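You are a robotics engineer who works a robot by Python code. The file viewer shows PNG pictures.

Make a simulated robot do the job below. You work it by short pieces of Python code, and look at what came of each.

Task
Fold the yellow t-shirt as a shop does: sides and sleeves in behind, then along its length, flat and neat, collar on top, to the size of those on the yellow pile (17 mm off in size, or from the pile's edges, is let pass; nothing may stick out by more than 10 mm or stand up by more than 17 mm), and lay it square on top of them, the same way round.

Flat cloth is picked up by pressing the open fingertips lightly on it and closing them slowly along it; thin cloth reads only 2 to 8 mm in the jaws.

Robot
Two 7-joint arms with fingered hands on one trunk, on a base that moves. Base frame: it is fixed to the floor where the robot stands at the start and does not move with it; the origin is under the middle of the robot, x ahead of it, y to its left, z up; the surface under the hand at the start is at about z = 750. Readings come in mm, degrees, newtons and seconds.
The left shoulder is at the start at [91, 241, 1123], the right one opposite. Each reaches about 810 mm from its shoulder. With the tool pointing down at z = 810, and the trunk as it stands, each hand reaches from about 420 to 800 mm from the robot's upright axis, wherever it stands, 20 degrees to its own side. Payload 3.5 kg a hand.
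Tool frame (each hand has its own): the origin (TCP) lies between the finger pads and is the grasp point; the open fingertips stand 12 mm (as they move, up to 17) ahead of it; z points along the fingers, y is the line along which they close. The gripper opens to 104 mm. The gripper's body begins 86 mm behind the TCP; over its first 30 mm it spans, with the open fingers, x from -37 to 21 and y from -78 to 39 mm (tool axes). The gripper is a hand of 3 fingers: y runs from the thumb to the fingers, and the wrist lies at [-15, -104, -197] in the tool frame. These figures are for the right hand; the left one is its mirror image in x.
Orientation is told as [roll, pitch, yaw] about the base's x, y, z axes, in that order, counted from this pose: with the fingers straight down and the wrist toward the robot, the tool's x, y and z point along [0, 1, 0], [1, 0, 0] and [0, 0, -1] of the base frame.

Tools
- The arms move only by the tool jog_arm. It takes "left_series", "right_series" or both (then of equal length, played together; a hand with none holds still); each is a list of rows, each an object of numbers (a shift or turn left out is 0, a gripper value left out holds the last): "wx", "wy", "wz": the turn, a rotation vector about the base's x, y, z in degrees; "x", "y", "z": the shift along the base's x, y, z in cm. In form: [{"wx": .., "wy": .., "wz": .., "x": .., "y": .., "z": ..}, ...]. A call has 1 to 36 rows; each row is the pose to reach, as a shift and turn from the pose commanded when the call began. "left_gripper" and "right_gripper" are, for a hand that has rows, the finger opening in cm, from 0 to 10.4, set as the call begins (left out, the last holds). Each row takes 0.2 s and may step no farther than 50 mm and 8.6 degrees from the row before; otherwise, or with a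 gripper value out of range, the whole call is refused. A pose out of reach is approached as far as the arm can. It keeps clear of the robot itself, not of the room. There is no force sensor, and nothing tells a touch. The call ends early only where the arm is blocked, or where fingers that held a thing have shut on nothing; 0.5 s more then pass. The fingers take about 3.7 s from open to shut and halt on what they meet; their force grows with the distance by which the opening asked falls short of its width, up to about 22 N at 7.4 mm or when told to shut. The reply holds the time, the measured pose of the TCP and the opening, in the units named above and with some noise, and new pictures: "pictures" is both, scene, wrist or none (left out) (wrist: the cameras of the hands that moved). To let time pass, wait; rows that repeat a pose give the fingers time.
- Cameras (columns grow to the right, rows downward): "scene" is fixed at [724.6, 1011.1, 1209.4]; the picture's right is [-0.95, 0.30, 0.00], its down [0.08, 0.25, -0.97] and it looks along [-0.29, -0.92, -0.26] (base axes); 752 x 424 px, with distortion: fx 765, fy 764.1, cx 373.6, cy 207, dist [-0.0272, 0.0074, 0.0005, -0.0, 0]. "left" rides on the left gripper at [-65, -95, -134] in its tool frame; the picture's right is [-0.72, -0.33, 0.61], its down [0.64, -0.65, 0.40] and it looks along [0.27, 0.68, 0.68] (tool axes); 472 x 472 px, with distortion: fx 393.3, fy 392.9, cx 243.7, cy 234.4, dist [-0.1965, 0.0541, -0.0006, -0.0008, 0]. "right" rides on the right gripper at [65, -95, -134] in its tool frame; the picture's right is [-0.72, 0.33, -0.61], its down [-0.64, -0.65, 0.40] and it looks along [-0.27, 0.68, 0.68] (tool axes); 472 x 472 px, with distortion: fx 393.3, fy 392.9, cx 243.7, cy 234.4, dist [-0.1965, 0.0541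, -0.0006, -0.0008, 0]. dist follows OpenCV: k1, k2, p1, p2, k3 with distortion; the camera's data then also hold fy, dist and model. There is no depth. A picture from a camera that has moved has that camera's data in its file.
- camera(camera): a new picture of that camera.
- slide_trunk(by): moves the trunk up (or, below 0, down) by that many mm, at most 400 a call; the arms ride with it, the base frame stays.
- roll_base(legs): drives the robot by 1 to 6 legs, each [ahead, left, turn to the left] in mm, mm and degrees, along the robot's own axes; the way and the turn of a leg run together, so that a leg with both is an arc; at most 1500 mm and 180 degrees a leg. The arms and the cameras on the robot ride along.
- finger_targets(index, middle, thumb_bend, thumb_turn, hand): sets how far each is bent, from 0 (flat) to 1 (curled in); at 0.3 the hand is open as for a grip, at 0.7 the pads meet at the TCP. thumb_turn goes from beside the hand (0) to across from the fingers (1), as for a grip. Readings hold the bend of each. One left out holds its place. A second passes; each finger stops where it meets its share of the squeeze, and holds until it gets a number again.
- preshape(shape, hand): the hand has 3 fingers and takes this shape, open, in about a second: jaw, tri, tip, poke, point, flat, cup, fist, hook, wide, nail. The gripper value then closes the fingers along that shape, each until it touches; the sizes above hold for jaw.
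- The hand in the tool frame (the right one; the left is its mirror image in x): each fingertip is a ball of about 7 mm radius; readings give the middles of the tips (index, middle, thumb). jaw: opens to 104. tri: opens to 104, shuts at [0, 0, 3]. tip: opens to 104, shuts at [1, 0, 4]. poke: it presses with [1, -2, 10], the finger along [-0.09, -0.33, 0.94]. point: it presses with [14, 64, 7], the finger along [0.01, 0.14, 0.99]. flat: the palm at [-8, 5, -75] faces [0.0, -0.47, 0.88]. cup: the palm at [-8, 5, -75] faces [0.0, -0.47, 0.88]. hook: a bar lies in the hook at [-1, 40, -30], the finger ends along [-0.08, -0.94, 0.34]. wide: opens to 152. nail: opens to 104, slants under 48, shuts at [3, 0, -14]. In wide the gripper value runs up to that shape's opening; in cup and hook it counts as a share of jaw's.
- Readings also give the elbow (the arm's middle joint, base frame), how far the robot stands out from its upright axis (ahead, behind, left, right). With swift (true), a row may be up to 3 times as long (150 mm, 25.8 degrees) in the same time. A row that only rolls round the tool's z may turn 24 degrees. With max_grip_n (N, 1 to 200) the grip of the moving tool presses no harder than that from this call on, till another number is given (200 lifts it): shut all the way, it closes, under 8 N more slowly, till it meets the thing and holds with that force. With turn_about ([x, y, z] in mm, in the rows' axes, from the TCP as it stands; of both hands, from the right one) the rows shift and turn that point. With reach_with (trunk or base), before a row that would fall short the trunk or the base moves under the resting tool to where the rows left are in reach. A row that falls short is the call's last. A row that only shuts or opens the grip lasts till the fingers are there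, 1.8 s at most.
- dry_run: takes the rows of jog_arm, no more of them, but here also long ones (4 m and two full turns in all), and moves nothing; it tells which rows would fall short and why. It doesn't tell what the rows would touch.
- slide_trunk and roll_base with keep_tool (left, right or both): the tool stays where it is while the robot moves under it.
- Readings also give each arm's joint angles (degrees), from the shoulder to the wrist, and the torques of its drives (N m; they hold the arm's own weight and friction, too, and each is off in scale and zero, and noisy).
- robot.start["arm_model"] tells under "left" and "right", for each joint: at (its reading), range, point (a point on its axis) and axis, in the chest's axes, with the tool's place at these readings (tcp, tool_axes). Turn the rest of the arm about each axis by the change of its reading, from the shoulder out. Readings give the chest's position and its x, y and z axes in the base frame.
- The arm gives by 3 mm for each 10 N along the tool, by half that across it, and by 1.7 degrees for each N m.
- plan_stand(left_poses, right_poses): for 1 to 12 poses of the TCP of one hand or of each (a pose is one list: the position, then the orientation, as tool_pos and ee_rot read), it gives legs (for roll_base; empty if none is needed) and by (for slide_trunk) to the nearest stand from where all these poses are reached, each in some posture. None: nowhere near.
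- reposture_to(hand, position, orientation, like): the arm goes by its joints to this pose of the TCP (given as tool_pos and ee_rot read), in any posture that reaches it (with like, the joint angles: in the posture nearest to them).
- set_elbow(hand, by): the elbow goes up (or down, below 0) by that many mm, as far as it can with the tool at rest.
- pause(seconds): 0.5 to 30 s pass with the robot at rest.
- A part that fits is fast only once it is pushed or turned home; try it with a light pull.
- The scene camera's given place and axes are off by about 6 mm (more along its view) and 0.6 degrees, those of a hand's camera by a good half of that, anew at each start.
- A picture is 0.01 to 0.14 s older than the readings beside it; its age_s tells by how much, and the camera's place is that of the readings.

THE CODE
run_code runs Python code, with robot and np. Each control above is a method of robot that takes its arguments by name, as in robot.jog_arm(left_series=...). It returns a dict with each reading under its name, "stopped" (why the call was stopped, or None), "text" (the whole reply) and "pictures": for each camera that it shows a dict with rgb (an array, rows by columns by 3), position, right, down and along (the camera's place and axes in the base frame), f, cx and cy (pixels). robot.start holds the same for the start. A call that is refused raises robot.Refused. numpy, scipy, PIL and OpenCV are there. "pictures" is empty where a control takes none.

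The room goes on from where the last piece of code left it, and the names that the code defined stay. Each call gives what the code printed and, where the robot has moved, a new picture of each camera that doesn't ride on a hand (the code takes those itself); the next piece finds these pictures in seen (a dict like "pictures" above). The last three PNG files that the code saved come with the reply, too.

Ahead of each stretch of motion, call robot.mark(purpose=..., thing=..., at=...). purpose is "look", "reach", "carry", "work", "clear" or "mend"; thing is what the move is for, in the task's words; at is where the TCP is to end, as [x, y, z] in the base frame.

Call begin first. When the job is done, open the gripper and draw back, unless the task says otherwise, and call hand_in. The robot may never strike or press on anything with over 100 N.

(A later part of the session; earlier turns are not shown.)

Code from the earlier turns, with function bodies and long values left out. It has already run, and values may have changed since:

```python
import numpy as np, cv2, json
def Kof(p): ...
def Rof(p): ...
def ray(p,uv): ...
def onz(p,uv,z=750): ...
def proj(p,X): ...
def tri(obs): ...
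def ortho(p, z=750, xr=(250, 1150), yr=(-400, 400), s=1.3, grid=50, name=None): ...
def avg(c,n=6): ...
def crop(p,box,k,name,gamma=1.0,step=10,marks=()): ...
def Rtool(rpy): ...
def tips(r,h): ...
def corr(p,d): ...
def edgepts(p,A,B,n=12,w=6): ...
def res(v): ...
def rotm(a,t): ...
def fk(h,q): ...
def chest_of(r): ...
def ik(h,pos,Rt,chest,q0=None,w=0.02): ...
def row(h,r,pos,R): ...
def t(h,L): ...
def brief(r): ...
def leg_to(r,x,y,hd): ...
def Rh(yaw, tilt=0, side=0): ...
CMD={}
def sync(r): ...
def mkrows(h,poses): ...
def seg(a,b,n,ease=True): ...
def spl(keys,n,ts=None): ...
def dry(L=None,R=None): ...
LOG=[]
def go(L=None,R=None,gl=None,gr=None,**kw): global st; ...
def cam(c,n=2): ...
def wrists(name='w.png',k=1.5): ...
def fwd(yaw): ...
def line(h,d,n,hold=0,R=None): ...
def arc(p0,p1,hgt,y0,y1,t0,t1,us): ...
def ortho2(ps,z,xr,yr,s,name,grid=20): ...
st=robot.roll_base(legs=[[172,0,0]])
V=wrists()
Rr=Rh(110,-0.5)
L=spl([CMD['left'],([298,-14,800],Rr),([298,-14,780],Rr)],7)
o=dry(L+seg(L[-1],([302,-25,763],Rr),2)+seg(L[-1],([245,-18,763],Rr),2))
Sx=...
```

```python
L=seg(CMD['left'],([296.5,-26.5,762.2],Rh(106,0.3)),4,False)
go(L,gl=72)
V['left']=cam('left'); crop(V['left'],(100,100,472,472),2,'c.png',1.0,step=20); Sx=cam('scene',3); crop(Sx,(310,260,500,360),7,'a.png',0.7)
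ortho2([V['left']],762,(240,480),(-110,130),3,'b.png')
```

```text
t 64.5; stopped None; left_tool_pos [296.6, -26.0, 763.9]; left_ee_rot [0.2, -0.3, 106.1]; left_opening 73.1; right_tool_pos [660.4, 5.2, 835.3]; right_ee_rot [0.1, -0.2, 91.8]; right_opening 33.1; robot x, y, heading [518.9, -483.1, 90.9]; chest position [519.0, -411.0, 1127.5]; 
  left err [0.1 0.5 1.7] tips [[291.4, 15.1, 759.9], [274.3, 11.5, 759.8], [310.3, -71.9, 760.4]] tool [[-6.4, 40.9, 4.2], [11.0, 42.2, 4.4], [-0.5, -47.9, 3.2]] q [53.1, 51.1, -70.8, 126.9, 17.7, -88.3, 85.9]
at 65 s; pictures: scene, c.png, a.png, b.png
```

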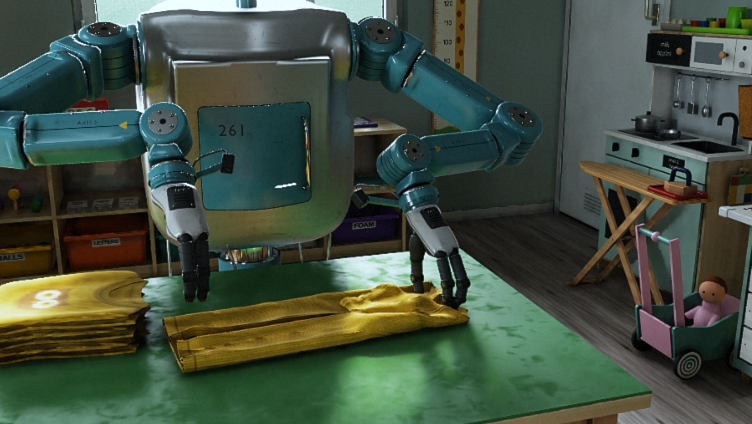

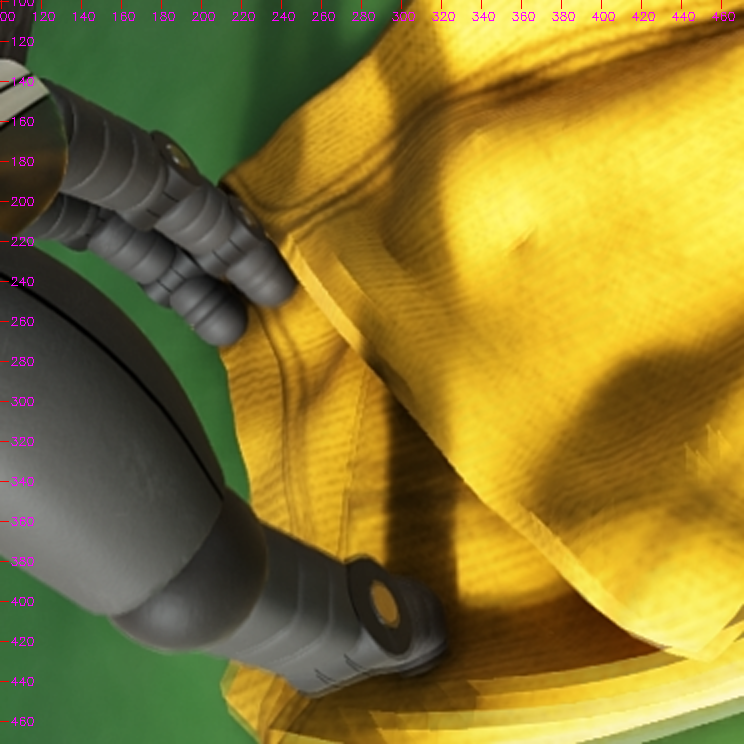

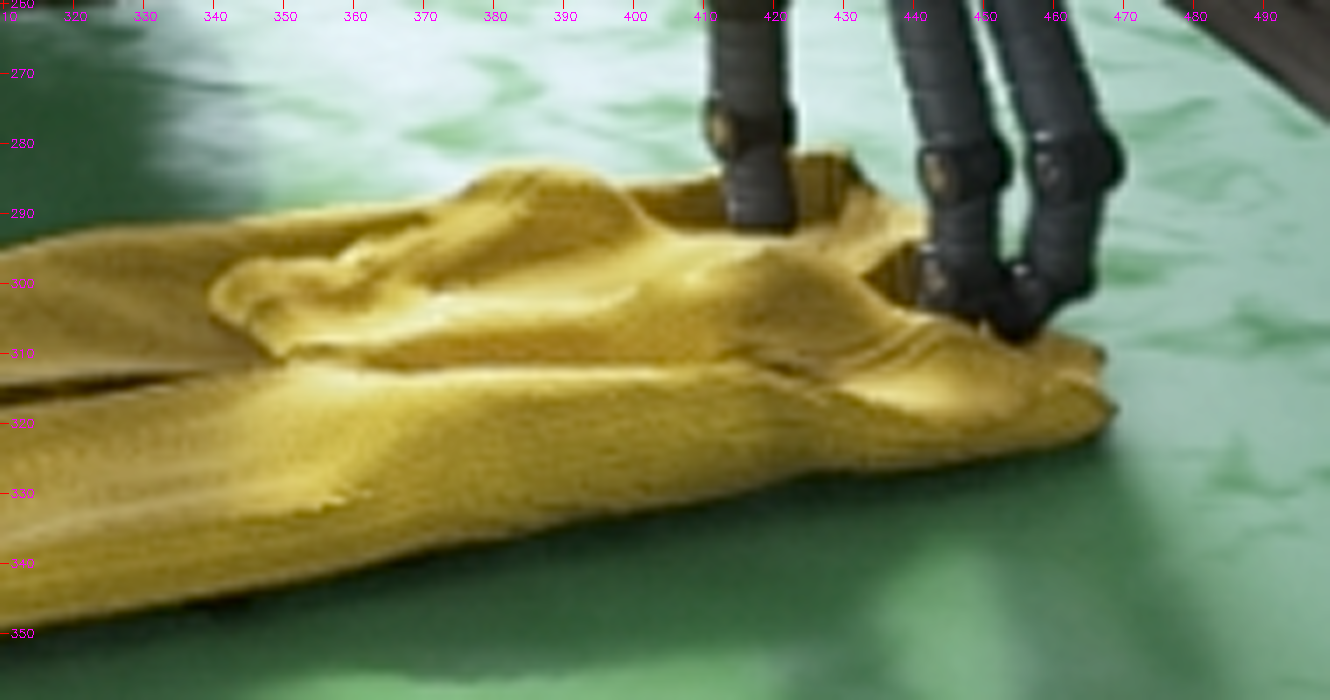

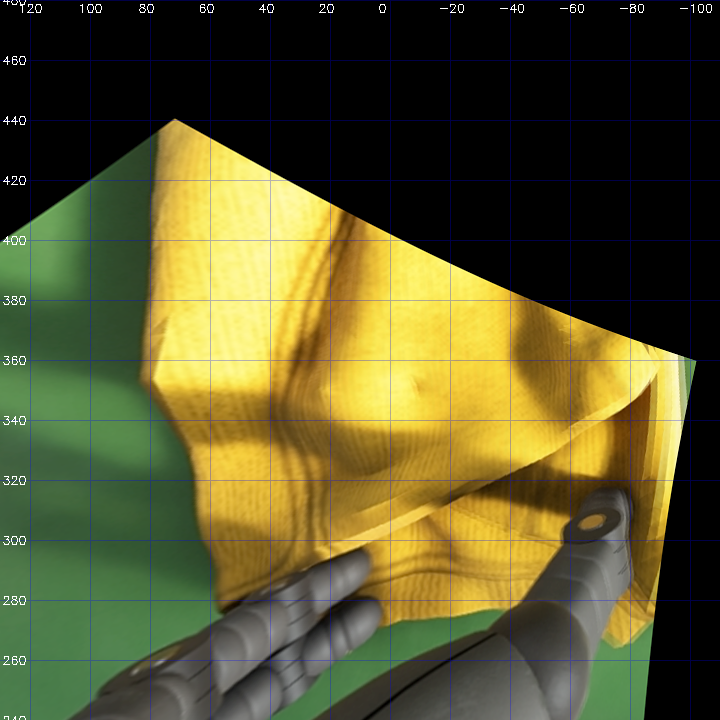

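```python
robot.mark(purpose='work',thing='yellow t-shirt (draw the strip clear of the pile)',at=[241,-8,764])
L=seg(CMD['left'],([241,-8,764.3],Rh(106,2.3)),7)
go(L)
robot.mark(purpose='clear',thing='yellow t-shirt',at=[290,0,860])
go(spl([CMD['left'],([242,-8,795],Rh(104,1)),([290,0,860],Rh(75,0))],7),gl=40)
V=wrists(); Sx=cam('scene',4); crop(Sx,(150,240,540,400),4,'a.png',0.7)
ortho2([V['left'],V['right'],Sx],762,(180,700),(-120,140),1.8,'b.png')
```

```text
t 67.2; stopped None; left_tool_pos [241.6, -8.1, 765.5]; left_ee_rot [-0.2, -1.9, 106.1]; left_opening 71.9; right_tool_pos [660.4, 5.2, 835.3]; right_ee_rot [0.1, -0.2, 91.8]; right_opening 33.1; robot x, y, heading [518.8, -483.1, 90.9]; chest position [518.9, -410.9, 1127.5]; 
  left err [ 0.6 -0.1  1.2] tips [[235.6, 35.1, 762.8], [218.9, 30.4, 762.6], [254.0, -53.2, 762.0]] tool [[-6.2, 43.1, 4.2], [11.1, 43.2, 4.3], [0.6, -46.9, 1.9]] q [51.9, 59.9, -67.9, 124.5, 19.7, -77.7, 82.7]
t 69.2; stopped None; left_tool_pos [289.8, -0.0, 860.8]; left_ee_rot [0.2, -0.2, 74.9]; left_opening 40.9; right_tool_pos [660.1, 5.2, 835.3]; right_ee_rot [0.1, -0.2, 91.8]; right_opening 33.1; robot x, y, heading [518.8, -483.1, 90.9]; chest position [518.7, -410.9, 1127.5]; 
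  left err [-0.2  0.   0.8] tips [[302.3, 24.5, 856.4], [286.1, 28.9, 857.2], [282.9, -27.2, 858.6]] tool [[-5.7, 26.9, 4.5], [11.1, 26.9, 3.7], [-0.4, -28.1, 2.1]] q [66.6, 62.7, -64.0, 128.3, 46.9, -69.5, 49.4]
at 69 s; pictures: scene, w.png, a.png, b.png
```

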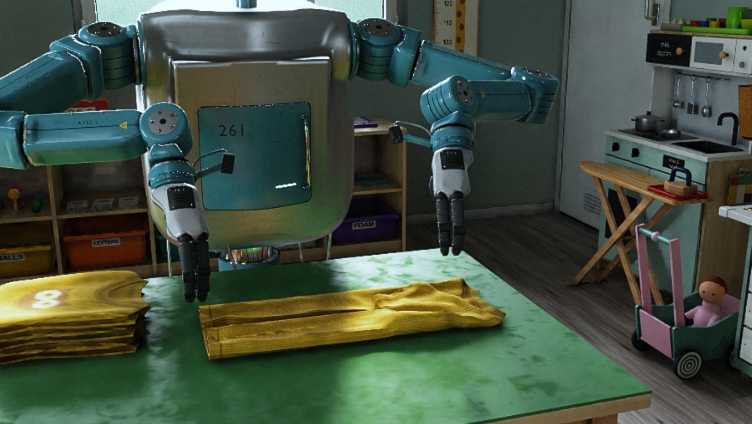

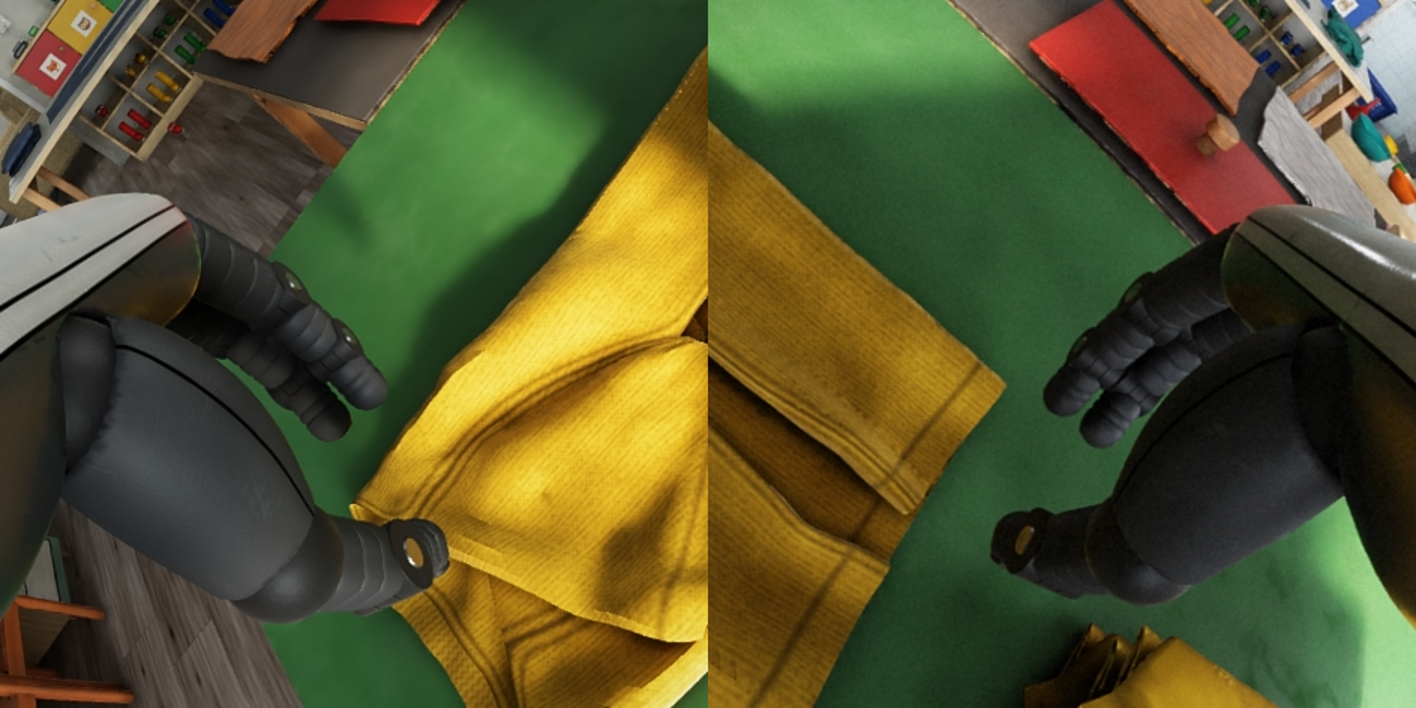

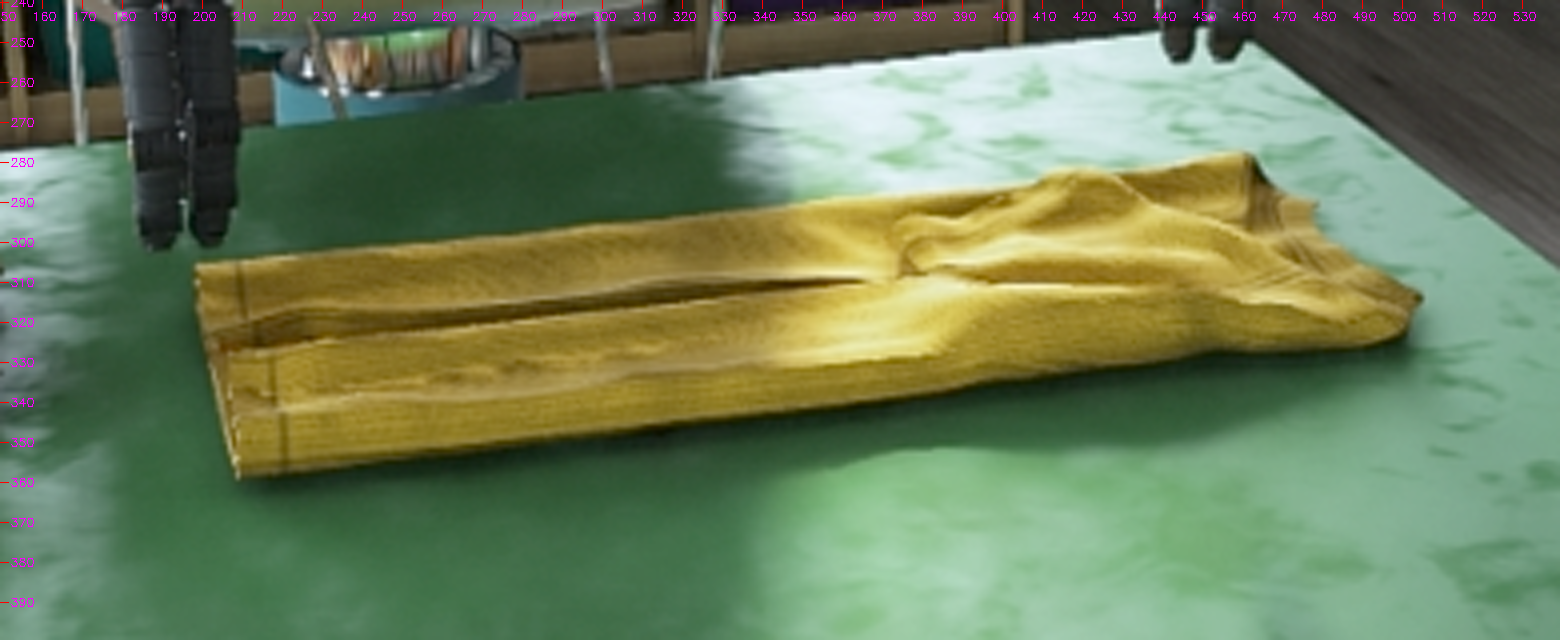

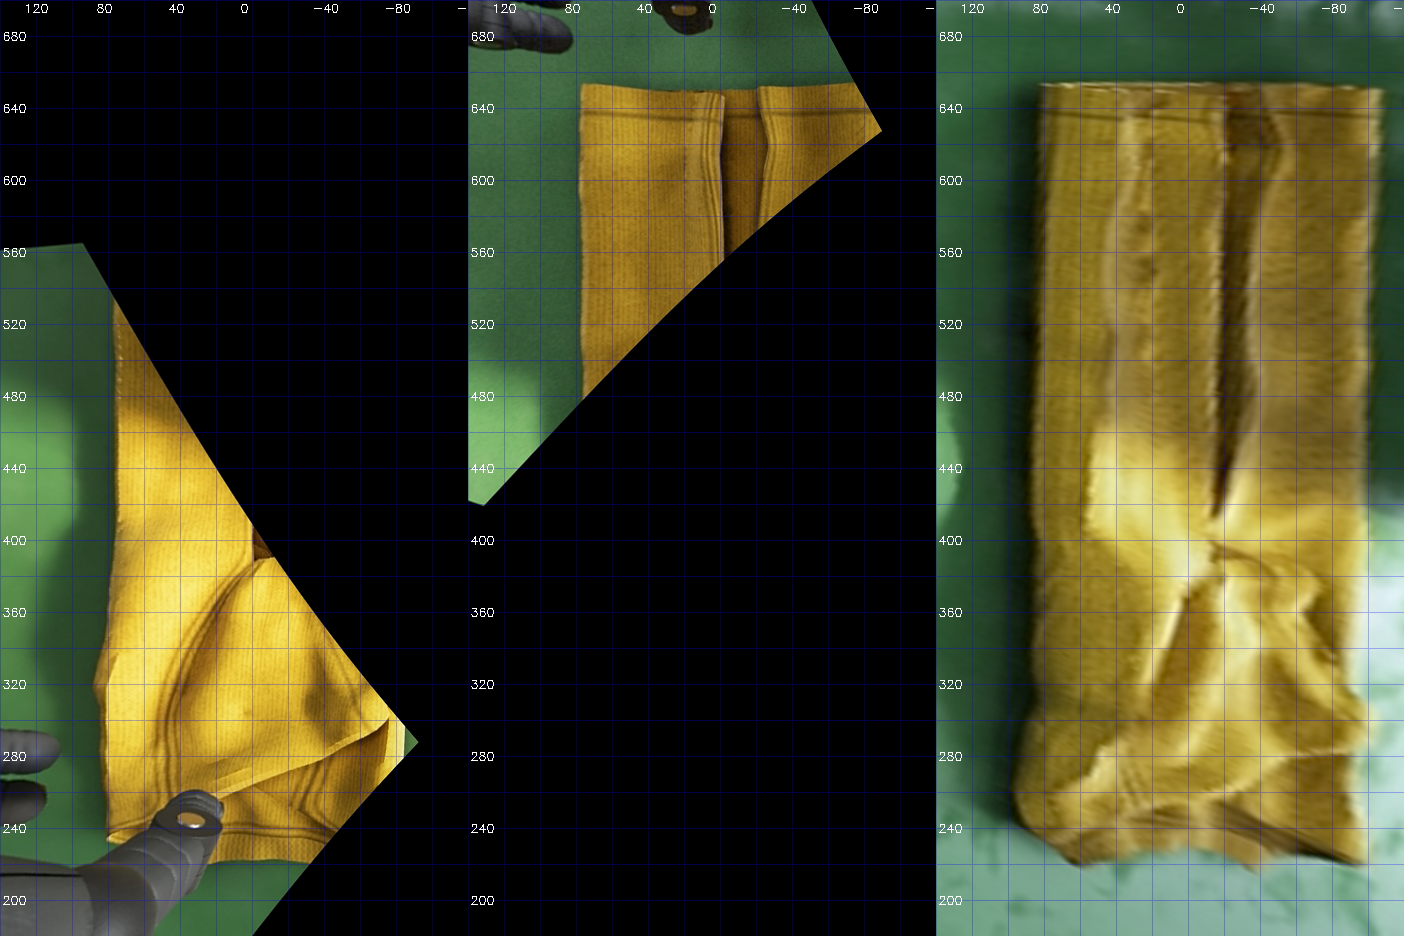

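```python
def lenfold(dx=0,dy=0,tl=25,tr=-15,n=8):
    o=np.array([dx,dy,0.]); us=np.linspace(0,1,n+1)[1:]
    L=[(o+[500,30,860],Rh(40)),(o+[634,55,800],Rh(0)),(o+[634,55,763],Rh(0))]+arc(o+[619,55,763],o+[252,60,780],165,0,0,0,tl,us)
    R=[(o+[680,-50,860],Rh(135)),(o+[634,-72,800],Rh(180)),(o+[634,-72,763],Rh(180))]+arc(o+[619,-72,763],o+[252,-63,780],165,180,180,0,tr,us)
    return L,R
for dx,dy in [(0,0),(45,0),(45,30)]:
    print(dx,dy); dry(*lenfold(dx,dy))
```

```text
0 0
right hand would fall short: row 10, 11 (row 10: joint 2 at its end (1 is at the shoulder); short by 25.0 mm and 1.0 degrees; no clear posture reaches the last pose from here; it does with the base 0.0 mm ahead and 100.0 to the left; it does with the tool turned by [0.0, 30.0, 0.0] degrees about the base axes; with reach_with the robot looks for a place from which the rows are in reach)
left fingertips at the last pose, as now bent (base frame): [[278.0, 54.0, 788.0], [278.0, 71.0, 788.0], [228.0, 60.0, 767.0]]
right fingertips at the last pose, as now bent (base frame): [[229.0, -69.0, 770.0], [229.0, -52.0, 770.0], [278.0, -63.0, 784.0]]
45 0
every row is in reach
left fingertips at the last pose, as now bent (base frame): [[323.0, 54.0, 788.0], [323.0, 71.0, 788.0], [273.0, 60.0, 767.0]]
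right fingertips at the last pose, as now bent (base frame): [[274.0, -69.0, 770.0], [274.0, -52.0, 770.0], [323.0, -63.0, 784.0]]
45 30
left hand would fall short: row 2, 3 (row 2: joint 2 at its end (1 is at the shoulder); short by 6.0 mm and 2.0 degrees; another posture of the arm reaches the last pose; with reach_with the robot looks for a place from which the rows are in reach)
right hand would fall short: row 11 (row 11: joint 2 at its end (1 is at the shoulder); short by 26.0 mm and 1.0 degrees; the last pose is in reach with the trunk moved by -50.0 mm; with reach_with the robot looks for a place from which the rows are in reach)
left fingertips at the last pose, as now bent (base frame): [[323.0, 84.0, 788.0], [323.0, 101.0, 788.0], [273.0, 90.0, 767.0]]
right fingertips at the last pose, as now bent (base frame): [[274.0, -39.0, 770.0], [274.0, -22.0, 770.0], [323.0, -33.0, 784.0]]
at 69 s; pictures: scene
```

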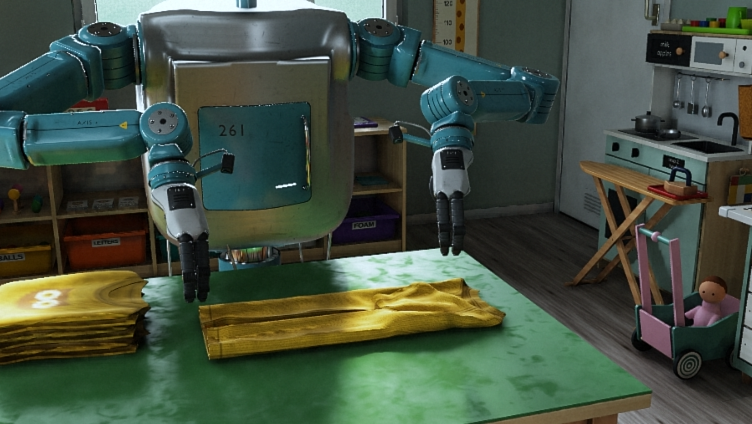

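```python
for dx,dy in [(0,0),(110,0),(110,60),(50,80)]:
    o=np.array([dx,dy,0.]); print('--',dx,dy)
    dry(L=[(o+[290,0,860],Rh(90)),(o+[260,-3,850],Rh(120)),(o+[250,-3,830],Rh(150)),(o+[240,-3,800],Rh(180)),(o+[240,-3,763],Rh(180)),(o+[300,-3,900],Rh(180)),(o+[400,-3,980],Rh(170)),(o+[400,-3,1040],Rh(120)),(o+[450,-60,1060],Rh(60)),(o+[500,-60,1060],Rh(0))])
```

```text
-- 0 0
every row is in reach
left fingertips at the last pose, as now bent (base frame): [[527.0, -66.0, 1056.0], [527.0, -49.0, 1056.0], [472.0, -60.0, 1058.0]]
-- 110 0
every row is in reach
left fingertips at the last pose, as now bent (base frame): [[637.0, -66.0, 1056.0], [637.0, -49.0, 1056.0], [582.0, -60.0, 1058.0]]
-- 110 60
every row is in reach
left fingertips at the last pose, as now bent (base frame): [[637.0, -6.0, 1056.0], [637.0, 11.0, 1056.0], [582.0, 0.0, 1058.0]]
-- 50 80
every row is in reach
left fingertips at the last pose, as now bent (base frame): [[577.0, 14.0, 1056.0], [577.0, 31.0, 1056.0], [522.0, 20.0, 1058.0]]
at 69 s; pictures: scene
```

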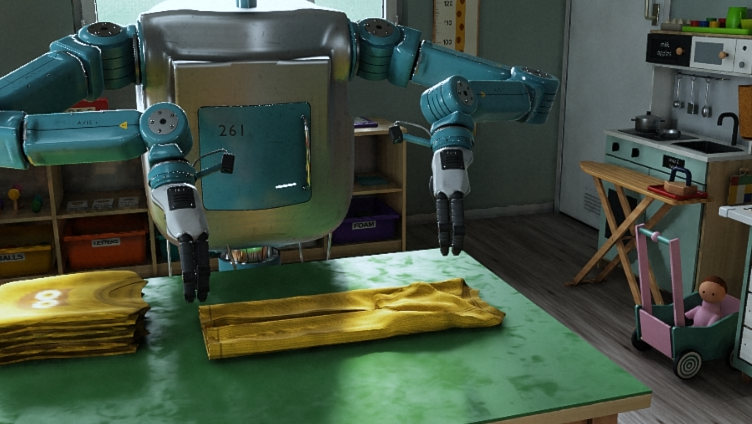

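```python
robot.mark(purpose='reach',thing='yellow t-shirt (hem corners)',at=[634,55,785])
L=spl([CMD['left'],([450,35,850],Rh(40,-1)),([600,53,815],Rh(8,-2)),([634,55,785],Rh(0,-2.5))],15)
R=spl([CMD['right'],([648,-50,832],Rh(135,2)),([636,-70,810],Rh(170,4)),([634,-72,785],Rh(180,4.5))],15)
o=dry(L,R)
if 'every row' in o['text']:
    go(L,R,gl=41,gr=41)
    V=wrists(); Sx=cam('scene',3); crop(Sx,(130,240,500,400),4,'a.png',0.7)
    ortho2([V['left'],V['right']],759,(520,720),(-130,120),2.6,'b.png')
```

```text
every row is in reach
left fingertips at the last pose, as now bent (base frame): [[661.0, 49.0, 780.0], [661.0, 66.0, 780.0], [606.0, 55.0, 784.0]]
right fingertips at the last pose, as now bent (base frame): [[609.0, -78.0, 783.0], [609.0, -61.0, 783.0], [660.0, -72.0, 780.0]]
t 72.8; stopped None; left_tool_pos [634.3, 55.5, 785.3]; left_ee_rot [-0.2, 2.4, -0.1]; left_opening 40.9; right_tool_pos [634.1, -71.5, 785.6]; right_ee_rot [-0.1, -4.4, 180.0]; right_opening 38.6; robot x, y, heading [518.8, -483.1, 90.9]; chest position [518.7, -410.2, 1126.2]; 
  left err [0.3 0.5 0.3] tips [[661.0, 49.7, 779.7], [661.0, 66.5, 780.4], [606.1, 55.1, 784.4]] tool [[-5.7, 26.9, 4.5], [11.1, 26.9, 3.7], [-0.4, -28.1, 2.1]] q [79.8, -5.5, -78.2, 50.1, 88.0, -59.6, -43.8]
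  right err [0.1 0.5 0.6] tips [[607.3, -77.7, 783.3], [606.3, -60.7, 784.1], [662.2, -71.1, 780.3]] tool [[6.2, 26.5, 4.3], [-10.8, 27.6, 3.6], [-0.4, -28.4, 3.1]] q [83.2, 53.8, -97.0, 114.6, 96.7, -39.5, -40.3]
at 73 s; pictures: scene, w.png, a.png, b.png
```

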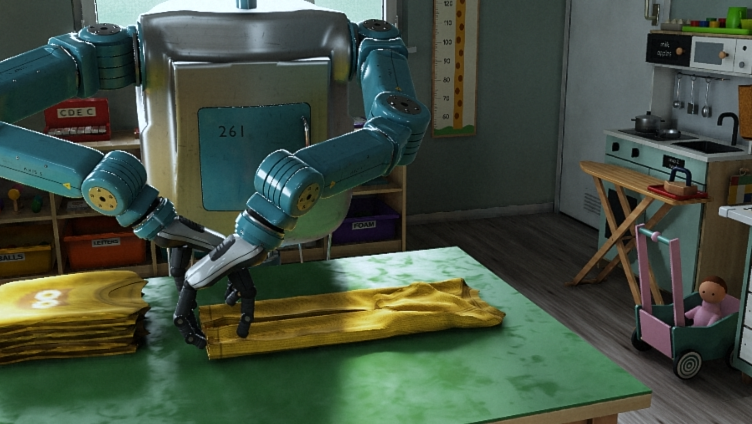

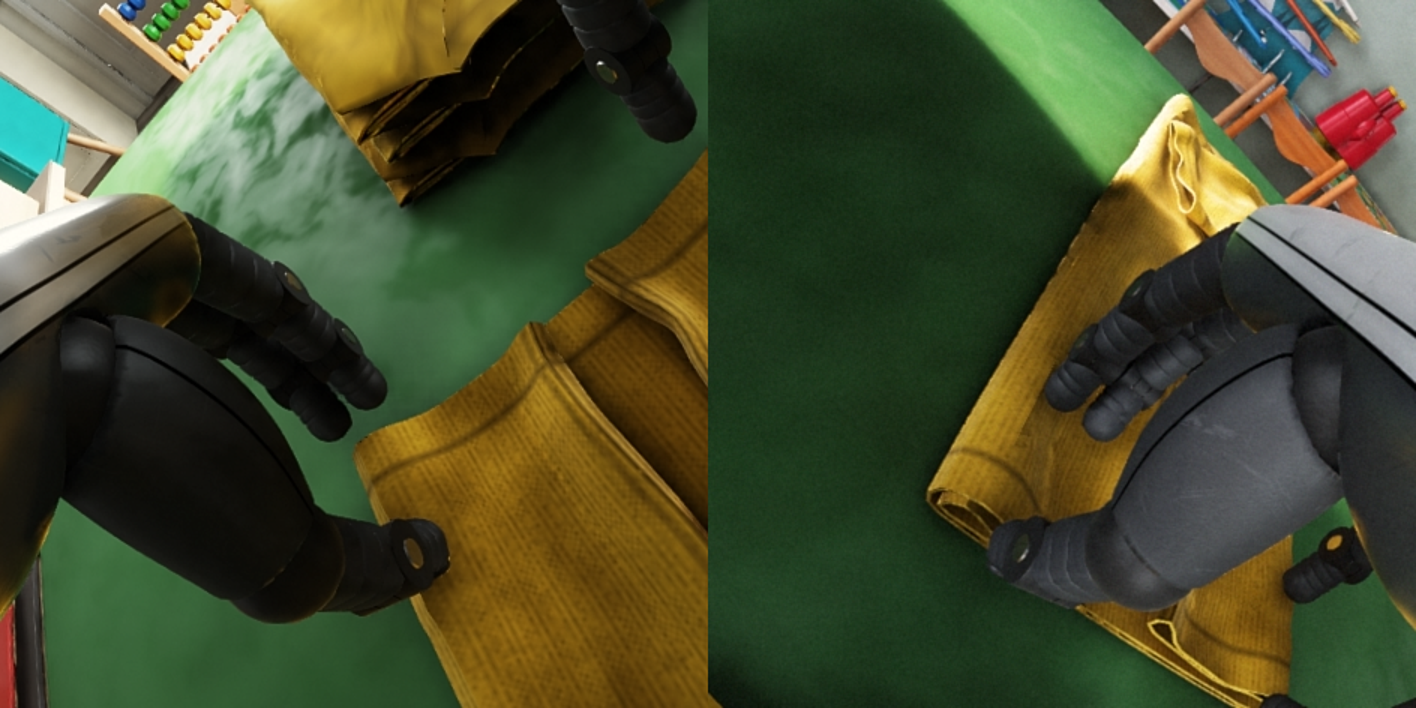

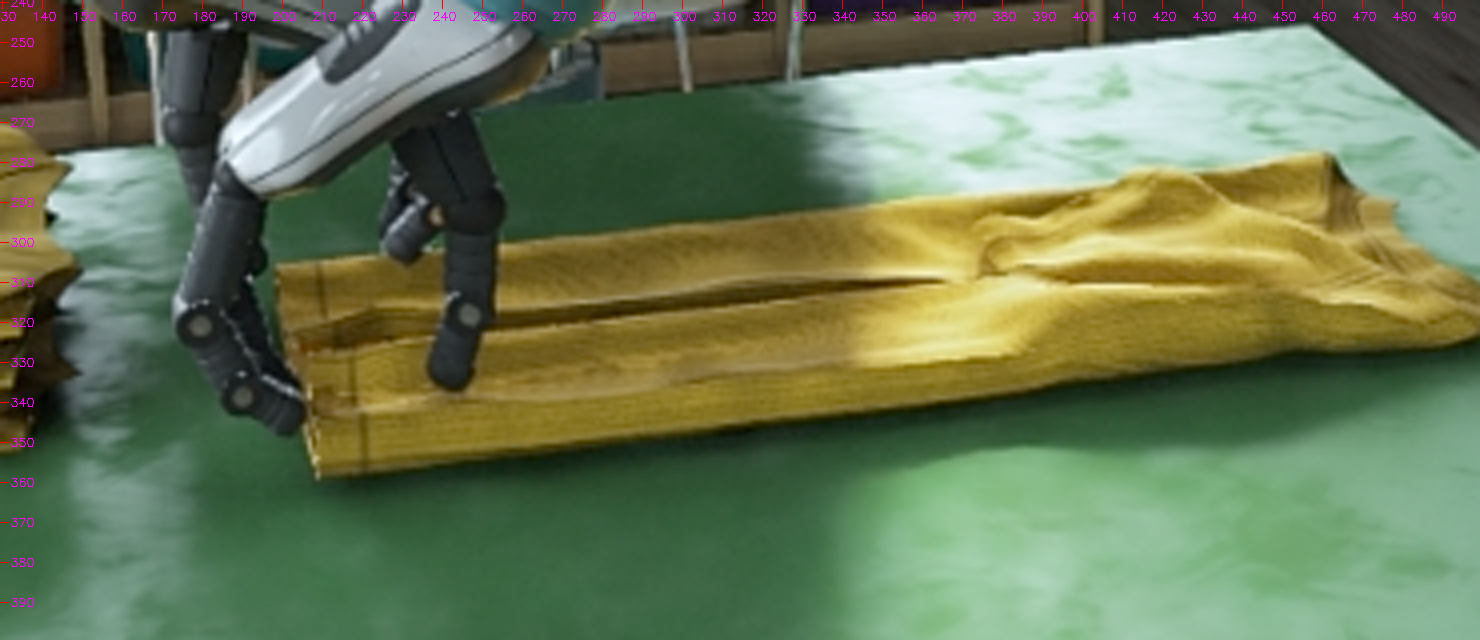

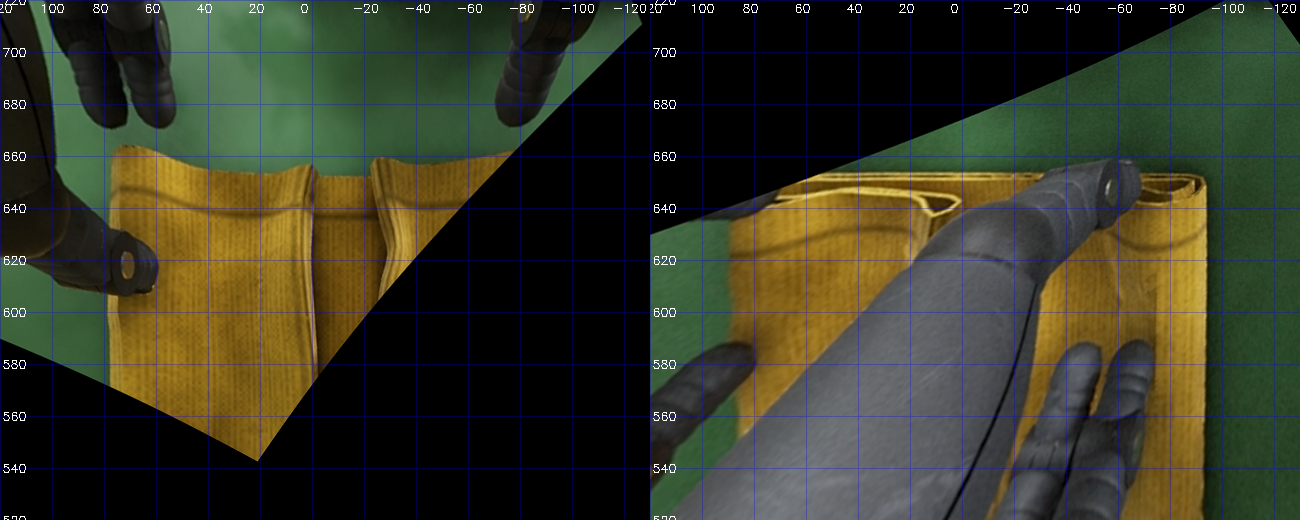

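```python
robot.mark(purpose='reach',thing='yellow t-shirt (pinch hem corners)',at=[616,54,763])
go(seg(CMD['left'],([634,53,763],Rh(0,-2.5)),4),seg(CMD['right'],([633,-72,763],Rh(180,4.5)),4))
go(line('left',[-18,0,-1.5],4),line('right',[-15,0,-1.5],4),gl=18,gr=18)
go(line('left',[-1,0,0],2),line('right',[-1,0,0],2),gl=0,gr=0)
V=wrists(); Sx=cam('scene',3); crop(Sx,(130,240,500,400),4,'a.png',0.7)
```

```text
t 74.2; stopped None; left_tool_pos [634.0, 52.9, 764.2]; left_ee_rot [-0.2, 2.4, 0.0]; left_opening 40.3; right_tool_pos [633.0, -71.2, 764.6]; right_ee_rot [0.0, -4.4, 179.9]; right_opening 38.9; robot x, y, heading [518.8, -483.1, 90.9]; chest position [518.6, -410.8, 1126.7]; 
  left err [ 0.  -0.1  1.2] tips [[660.7, 47.2, 758.6], [660.7, 64.0, 759.3], [605.9, 53.2, 761.9]] tool [[-5.7, 26.9, 4.5], [11.1, 26.9, 3.7], [0.3, -28.0, 3.5]] q [79.1, -6.0, -82.0, 47.8, 91.0, -56.3, -45.9]
  right err [0.  0.8 1.6] tips [[606.2, -77.4, 762.3], [605.2, -60.4, 763.1], [661.1, -70.8, 759.3]] tool [[6.2, 26.5, 4.3], [-10.8, 27.6, 3.6], [-0.4, -28.4, 3.1]] q [80.5, 52.4, -97.6, 112.0, 95.9, -37.7, -42.2]
t 75.5; stopped None; left_tool_pos [616.5, 53.0, 762.5]; left_ee_rot [-0.2, 2.4, 0.0]; left_opening 19.4; right_tool_pos [617.8, -71.1, 763.1]; right_ee_rot [0.0, -4.5, 179.9]; right_opening 16.5; robot x, y, heading [518.8, -483.1, 90.9]; chest position [518.7, -410.9, 1126.6]; 
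  left err [0.5 0.  1. ] tips [[630.2, 48.0, 759.6], [631.4, 64.2, 759.0], [609.8, 52.1, 762.7]] tool [[-5.0, 13.8, 2.3], [11.2, 15.0, 2.8], [-0.9, -6.7, 0.1]] q [78.6, -2.3, -81.8, 52.1, 90.5, -56.4, -45.2]
  right err [-0.2  0.9  1.6] tips [[606.7, -77.7, 761.0], [603.8, -60.9, 762.4], [625.5, -72.3, 761.6]] tool [[6.6, 10.9, 3.0], [-10.2, 13.9, 1.8], [1.2, -7.8, 0.9]] q [80.5, 49.9, -97.8, 111.6, 93.5, -37.1, -38.9]
t 76.5; stopped None; left_tool_pos [615.8, 53.0, 763.0]; left_ee_rot [-0.2, 2.3, 0.0]; left_opening 13.0; right_tool_pos [616.7, -71.4, 763.3]; right_ee_rot [-0.1, -4.6, 179.9]; right_opening 11.3; robot x, y, heading [518.8, -483.1, 90.9]; chest position [518.7, -410.9, 1126.6]; 
  left err [0.8 0.  1.5] tips [[627.8, 47.2, 759.4], [628.6, 64.6, 759.9], [608.6, 52.0, 762.4]] tool [[-5.8, 12.1, 3.1], [11.6, 12.9, 2.5], [-1.0, -7.2, 0.9]] q [78.6, -2.1, -81.8, 52.4, 90.5, -56.4, -45.0]
  right err [-0.3  0.6  1.8] tips [[607.4, -77.8, 761.2], [605.2, -60.0, 761.0], [624.4, -72.6, 761.8]] tool [[6.4, 9.1, 2.8], [-11.4, 11.3, 3.2], [1.2, -7.8, 0.9]] q [80.4, 49.9, -97.8, 111.7, 93.2, -36.9, -38.6]
at 77 s; pictures: scene, w.png, a.png
```

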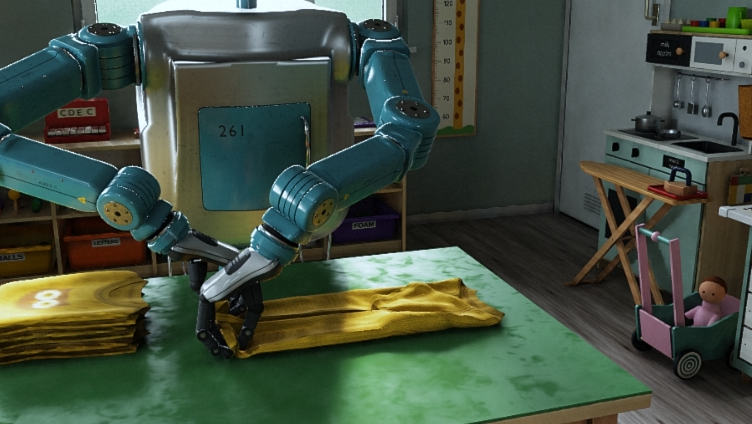

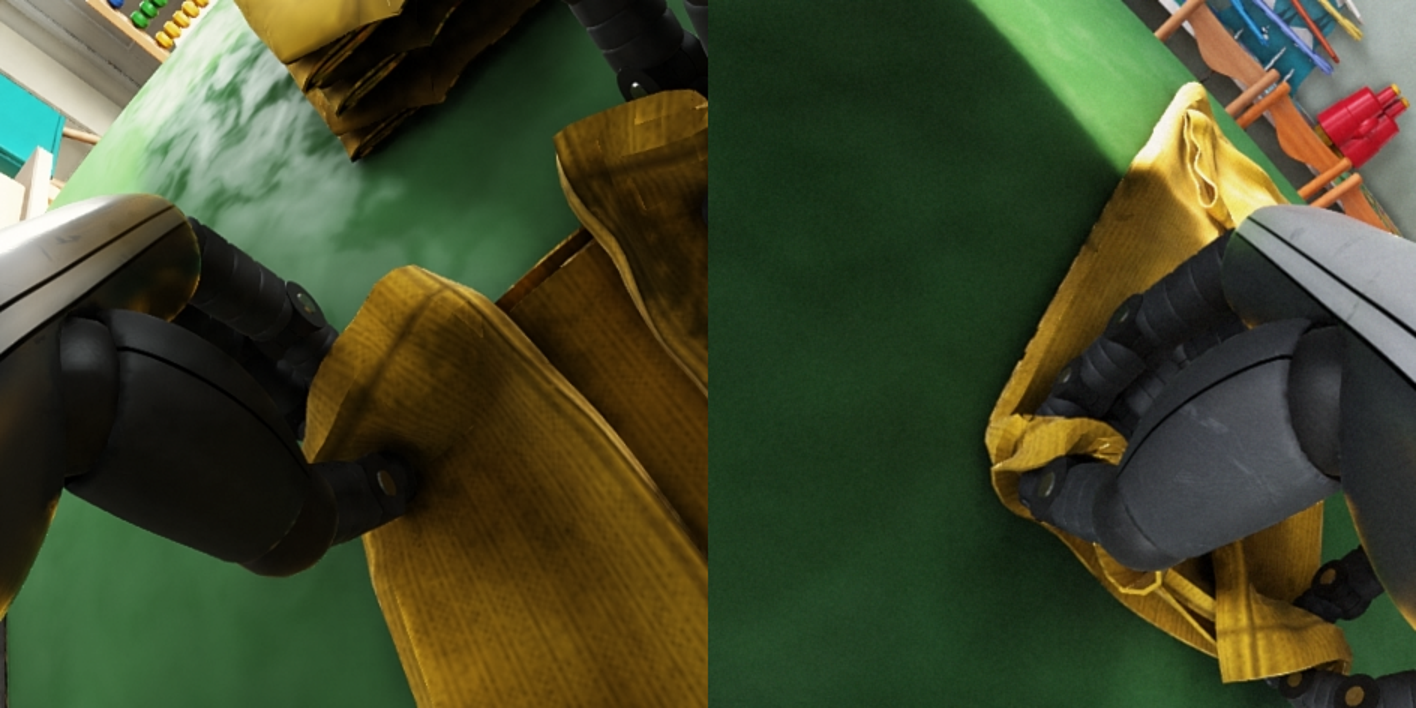

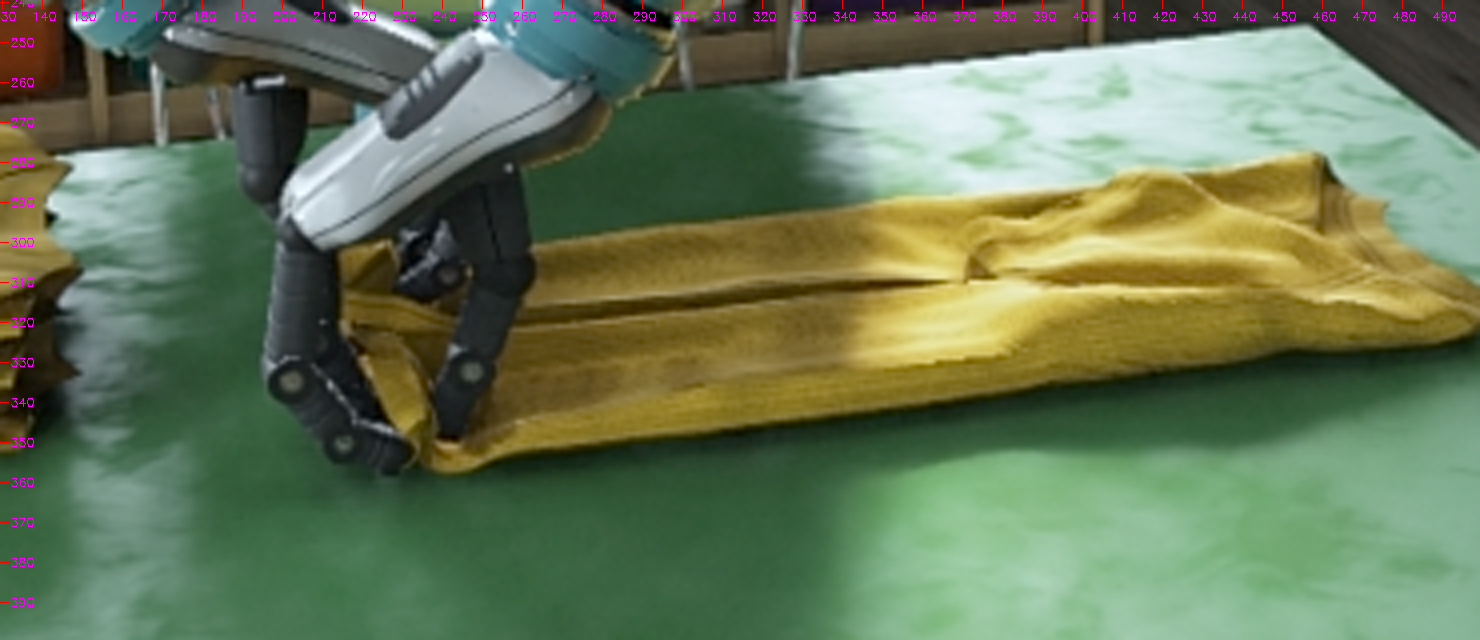

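```python
robot.mark(purpose='work',thing='yellow t-shirt (fold along its length)',at=[259,58,780])
aL=(CMD['left'][0].copy(),[259,59,780],148,0,0,-2.5,25); aR=(CMD['right'][0].copy(),[259,-65,780],148,180,180,4.5,-22)
us=0.41*np.array([.04,.12,.22,.33,.45,.57,.69,.81,.92,1])
L=arc(*aL,us);R=arc(*aR,us)
o=dry(L,R)
if 'every row' in o['text']:
    go(L,R)
    V=wrists(); Sx=cam('scene',3); crop(Sx,(200,160,540,400),4,'a.png',0.7)
```

```text
every row is in reach
left fingertips at the last pose, as now bent (base frame): [[499.0, 49.0, 909.0], [500.0, 66.0, 910.0], [480.0, 54.0, 908.0]]
right fingertips at the last pose, as now bent (base frame): [[479.0, -76.0, 907.0], [477.0, -59.0, 906.0], [496.0, -71.0, 910.0]]
t 79.2; stopped None; left_tool_pos [486.2, 55.7, 910.9]; left_ee_rot [0.2, -8.7, -0.3]; left_opening 11.9; right_tool_pos [487.5, -69.5, 910.9]; right_ee_rot [0.1, 6.4, 179.8]; right_opening 10.4; robot x, y, heading [518.9, -483.1, 90.9]; chest position [518.7, -410.7, 1127.2]; 
  left err [-0.5  0.5  0.6] tips [[497.6, 50.0, 909.2], [499.2, 66.4, 909.4], [479.2, 54.7, 908.9]] tool [[-5.7, 11.0, 3.4], [10.8, 12.6, 3.5], [-1.0, -7.2, 0.9]] q [83.7, 27.5, -68.6, 83.1, 102.7, -65.6, -43.9]
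  right err [-0.4 -0.   0.6] tips [[478.8, -74.4, 907.1], [477.5, -58.2, 906.4], [493.8, -69.9, 910.9]] tool [[4.9, 9.1, 2.8], [-11.3, 10.5, 3.3], [0.4, -6.3, 0.7]] q [103.3, 22.8, -92.9, 109.0, 92.8, -56.8, -3.5]
at 79 s; pictures: scene, w.png, a.png
```

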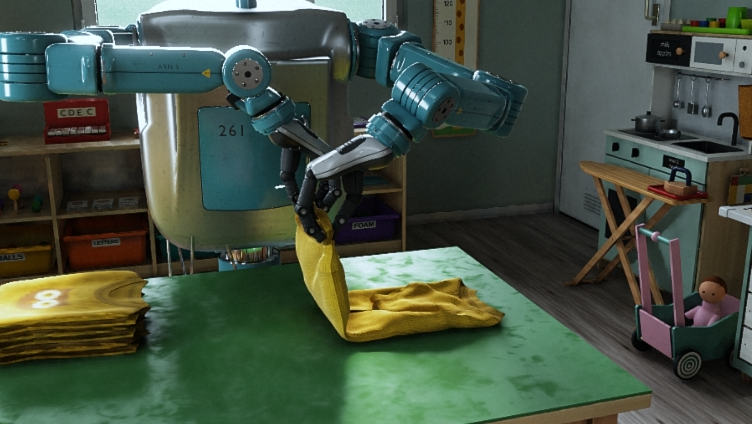

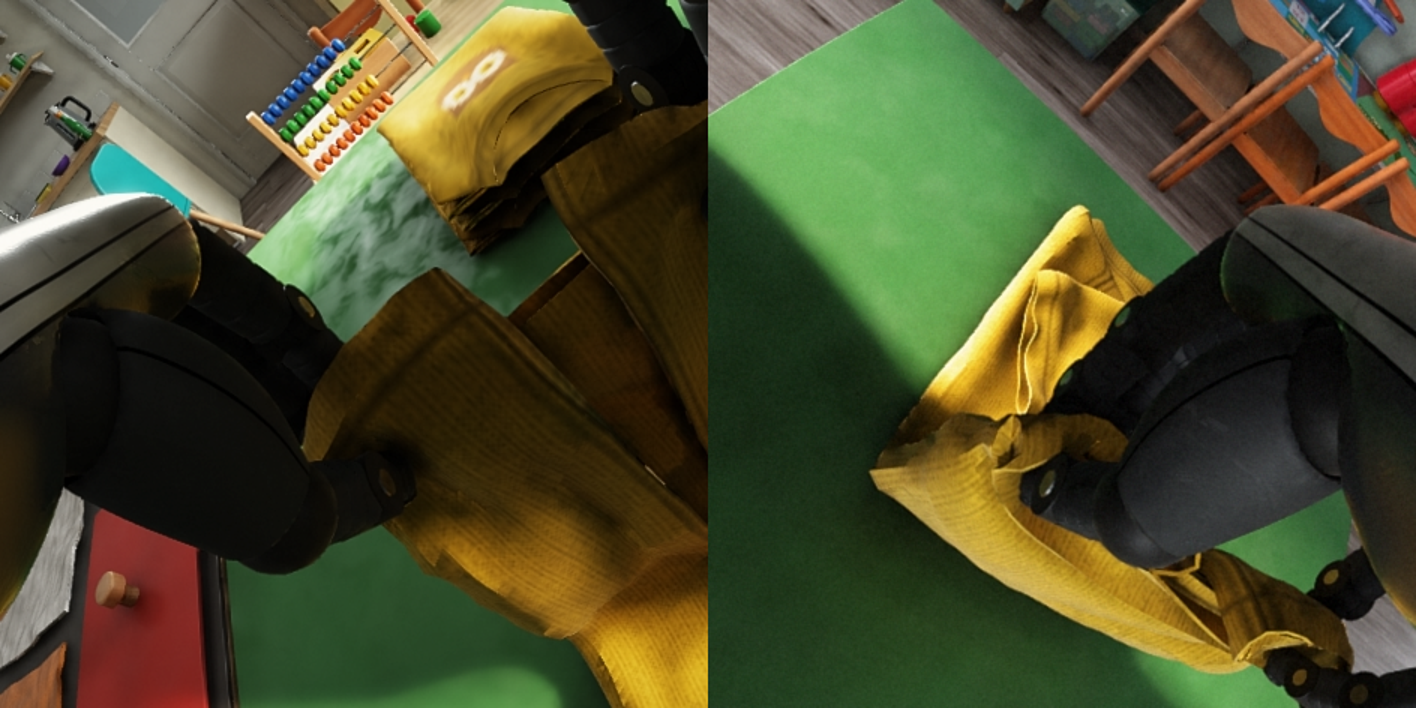

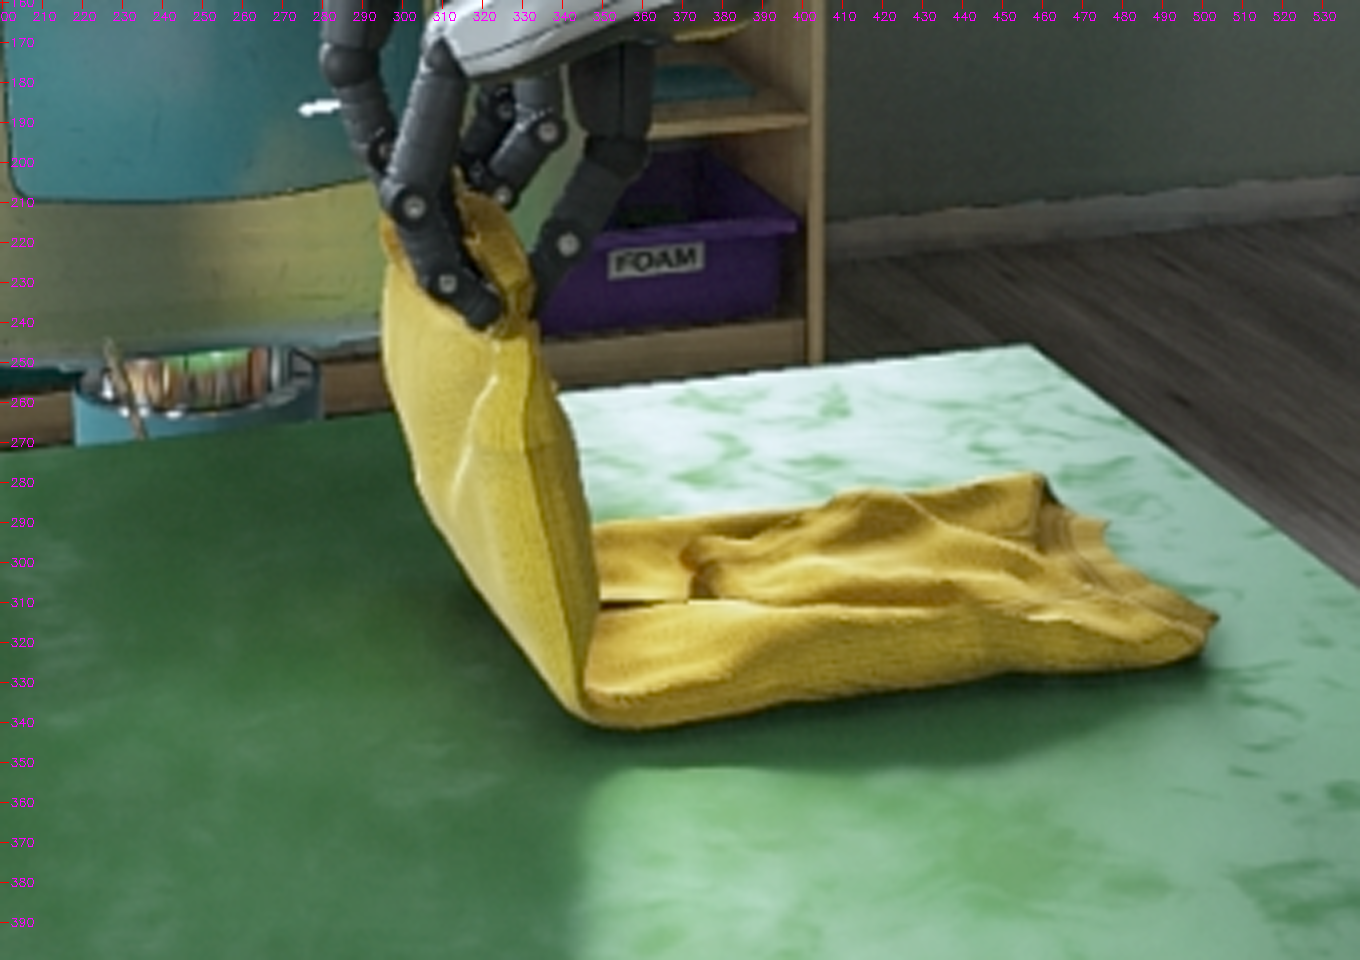

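```python
print([onz(Sx,(348,339),z).round(1) for z in(754,758)])
L=spl([CMD['left'],([465,56.5,927],Rh(0,10)),([435,57,934],Rh(0,12))],5); R=spl([CMD['right'],([465,-68.5,927],Rh(180,-8)),([435,-68,934],Rh(180,-10))],5)
o=dry(L,R)
if 'every row' in o['text']:
    go(L,R)
    V=wrists(); Sx=cam('scene',3); crop(Sx,(200,160,540,400),4,'a.png',0.7)
```

```text
[array([460.4,  60.2, 754. ]), array([462.6,  68.5, 758. ])]
every row is in reach
left fingertips at the last pose, as now bent (base frame): [[447.0, 51.0, 934.0], [448.0, 68.0, 934.0], [429.0, 56.0, 932.0]]
right fingertips at the last pose, as now bent (base frame): [[427.0, -73.0, 930.0], [426.0, -57.0, 929.0], [442.0, -68.0, 934.0]]
t 80.6; stopped None; left_tool_pos [434.6, 57.2, 934.2]; left_ee_rot [0.0, -12.2, 0.0]; left_opening 11.9; right_tool_pos [434.2, -68.1, 934.5]; right_ee_rot [0.0, 9.8, 179.9]; right_opening 10.4; robot x, y, heading [518.8, -483.1, 90.9]; chest position [518.6, -410.8, 1127.3]; 
  left err [-0.4  0.2  0.2] tips [[446.1, 51.5, 933.2], [447.7, 68.0, 933.4], [427.8, 56.2, 931.8]] tool [[-5.7, 11.0, 3.4], [10.8, 12.6, 3.5], [-1.0, -7.2, 0.9]] q [83.2, 35.2, -64.8, 84.8, 109.6, -68.4, -49.4]
  right err [-0.8 -0.1  0.5] tips [[425.7, -73.0, 930.2], [424.4, -56.8, 929.5], [440.5, -68.5, 934.9]] tool [[4.9, 9.1, 2.8], [-11.3, 10.5, 3.3], [0.4, -6.3, 0.7]] q [106.4, 10.4, -91.1, 98.7, 95.3, -61.9, -1.2]
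at 81 s; pictures: scene, w.png, a.png
```

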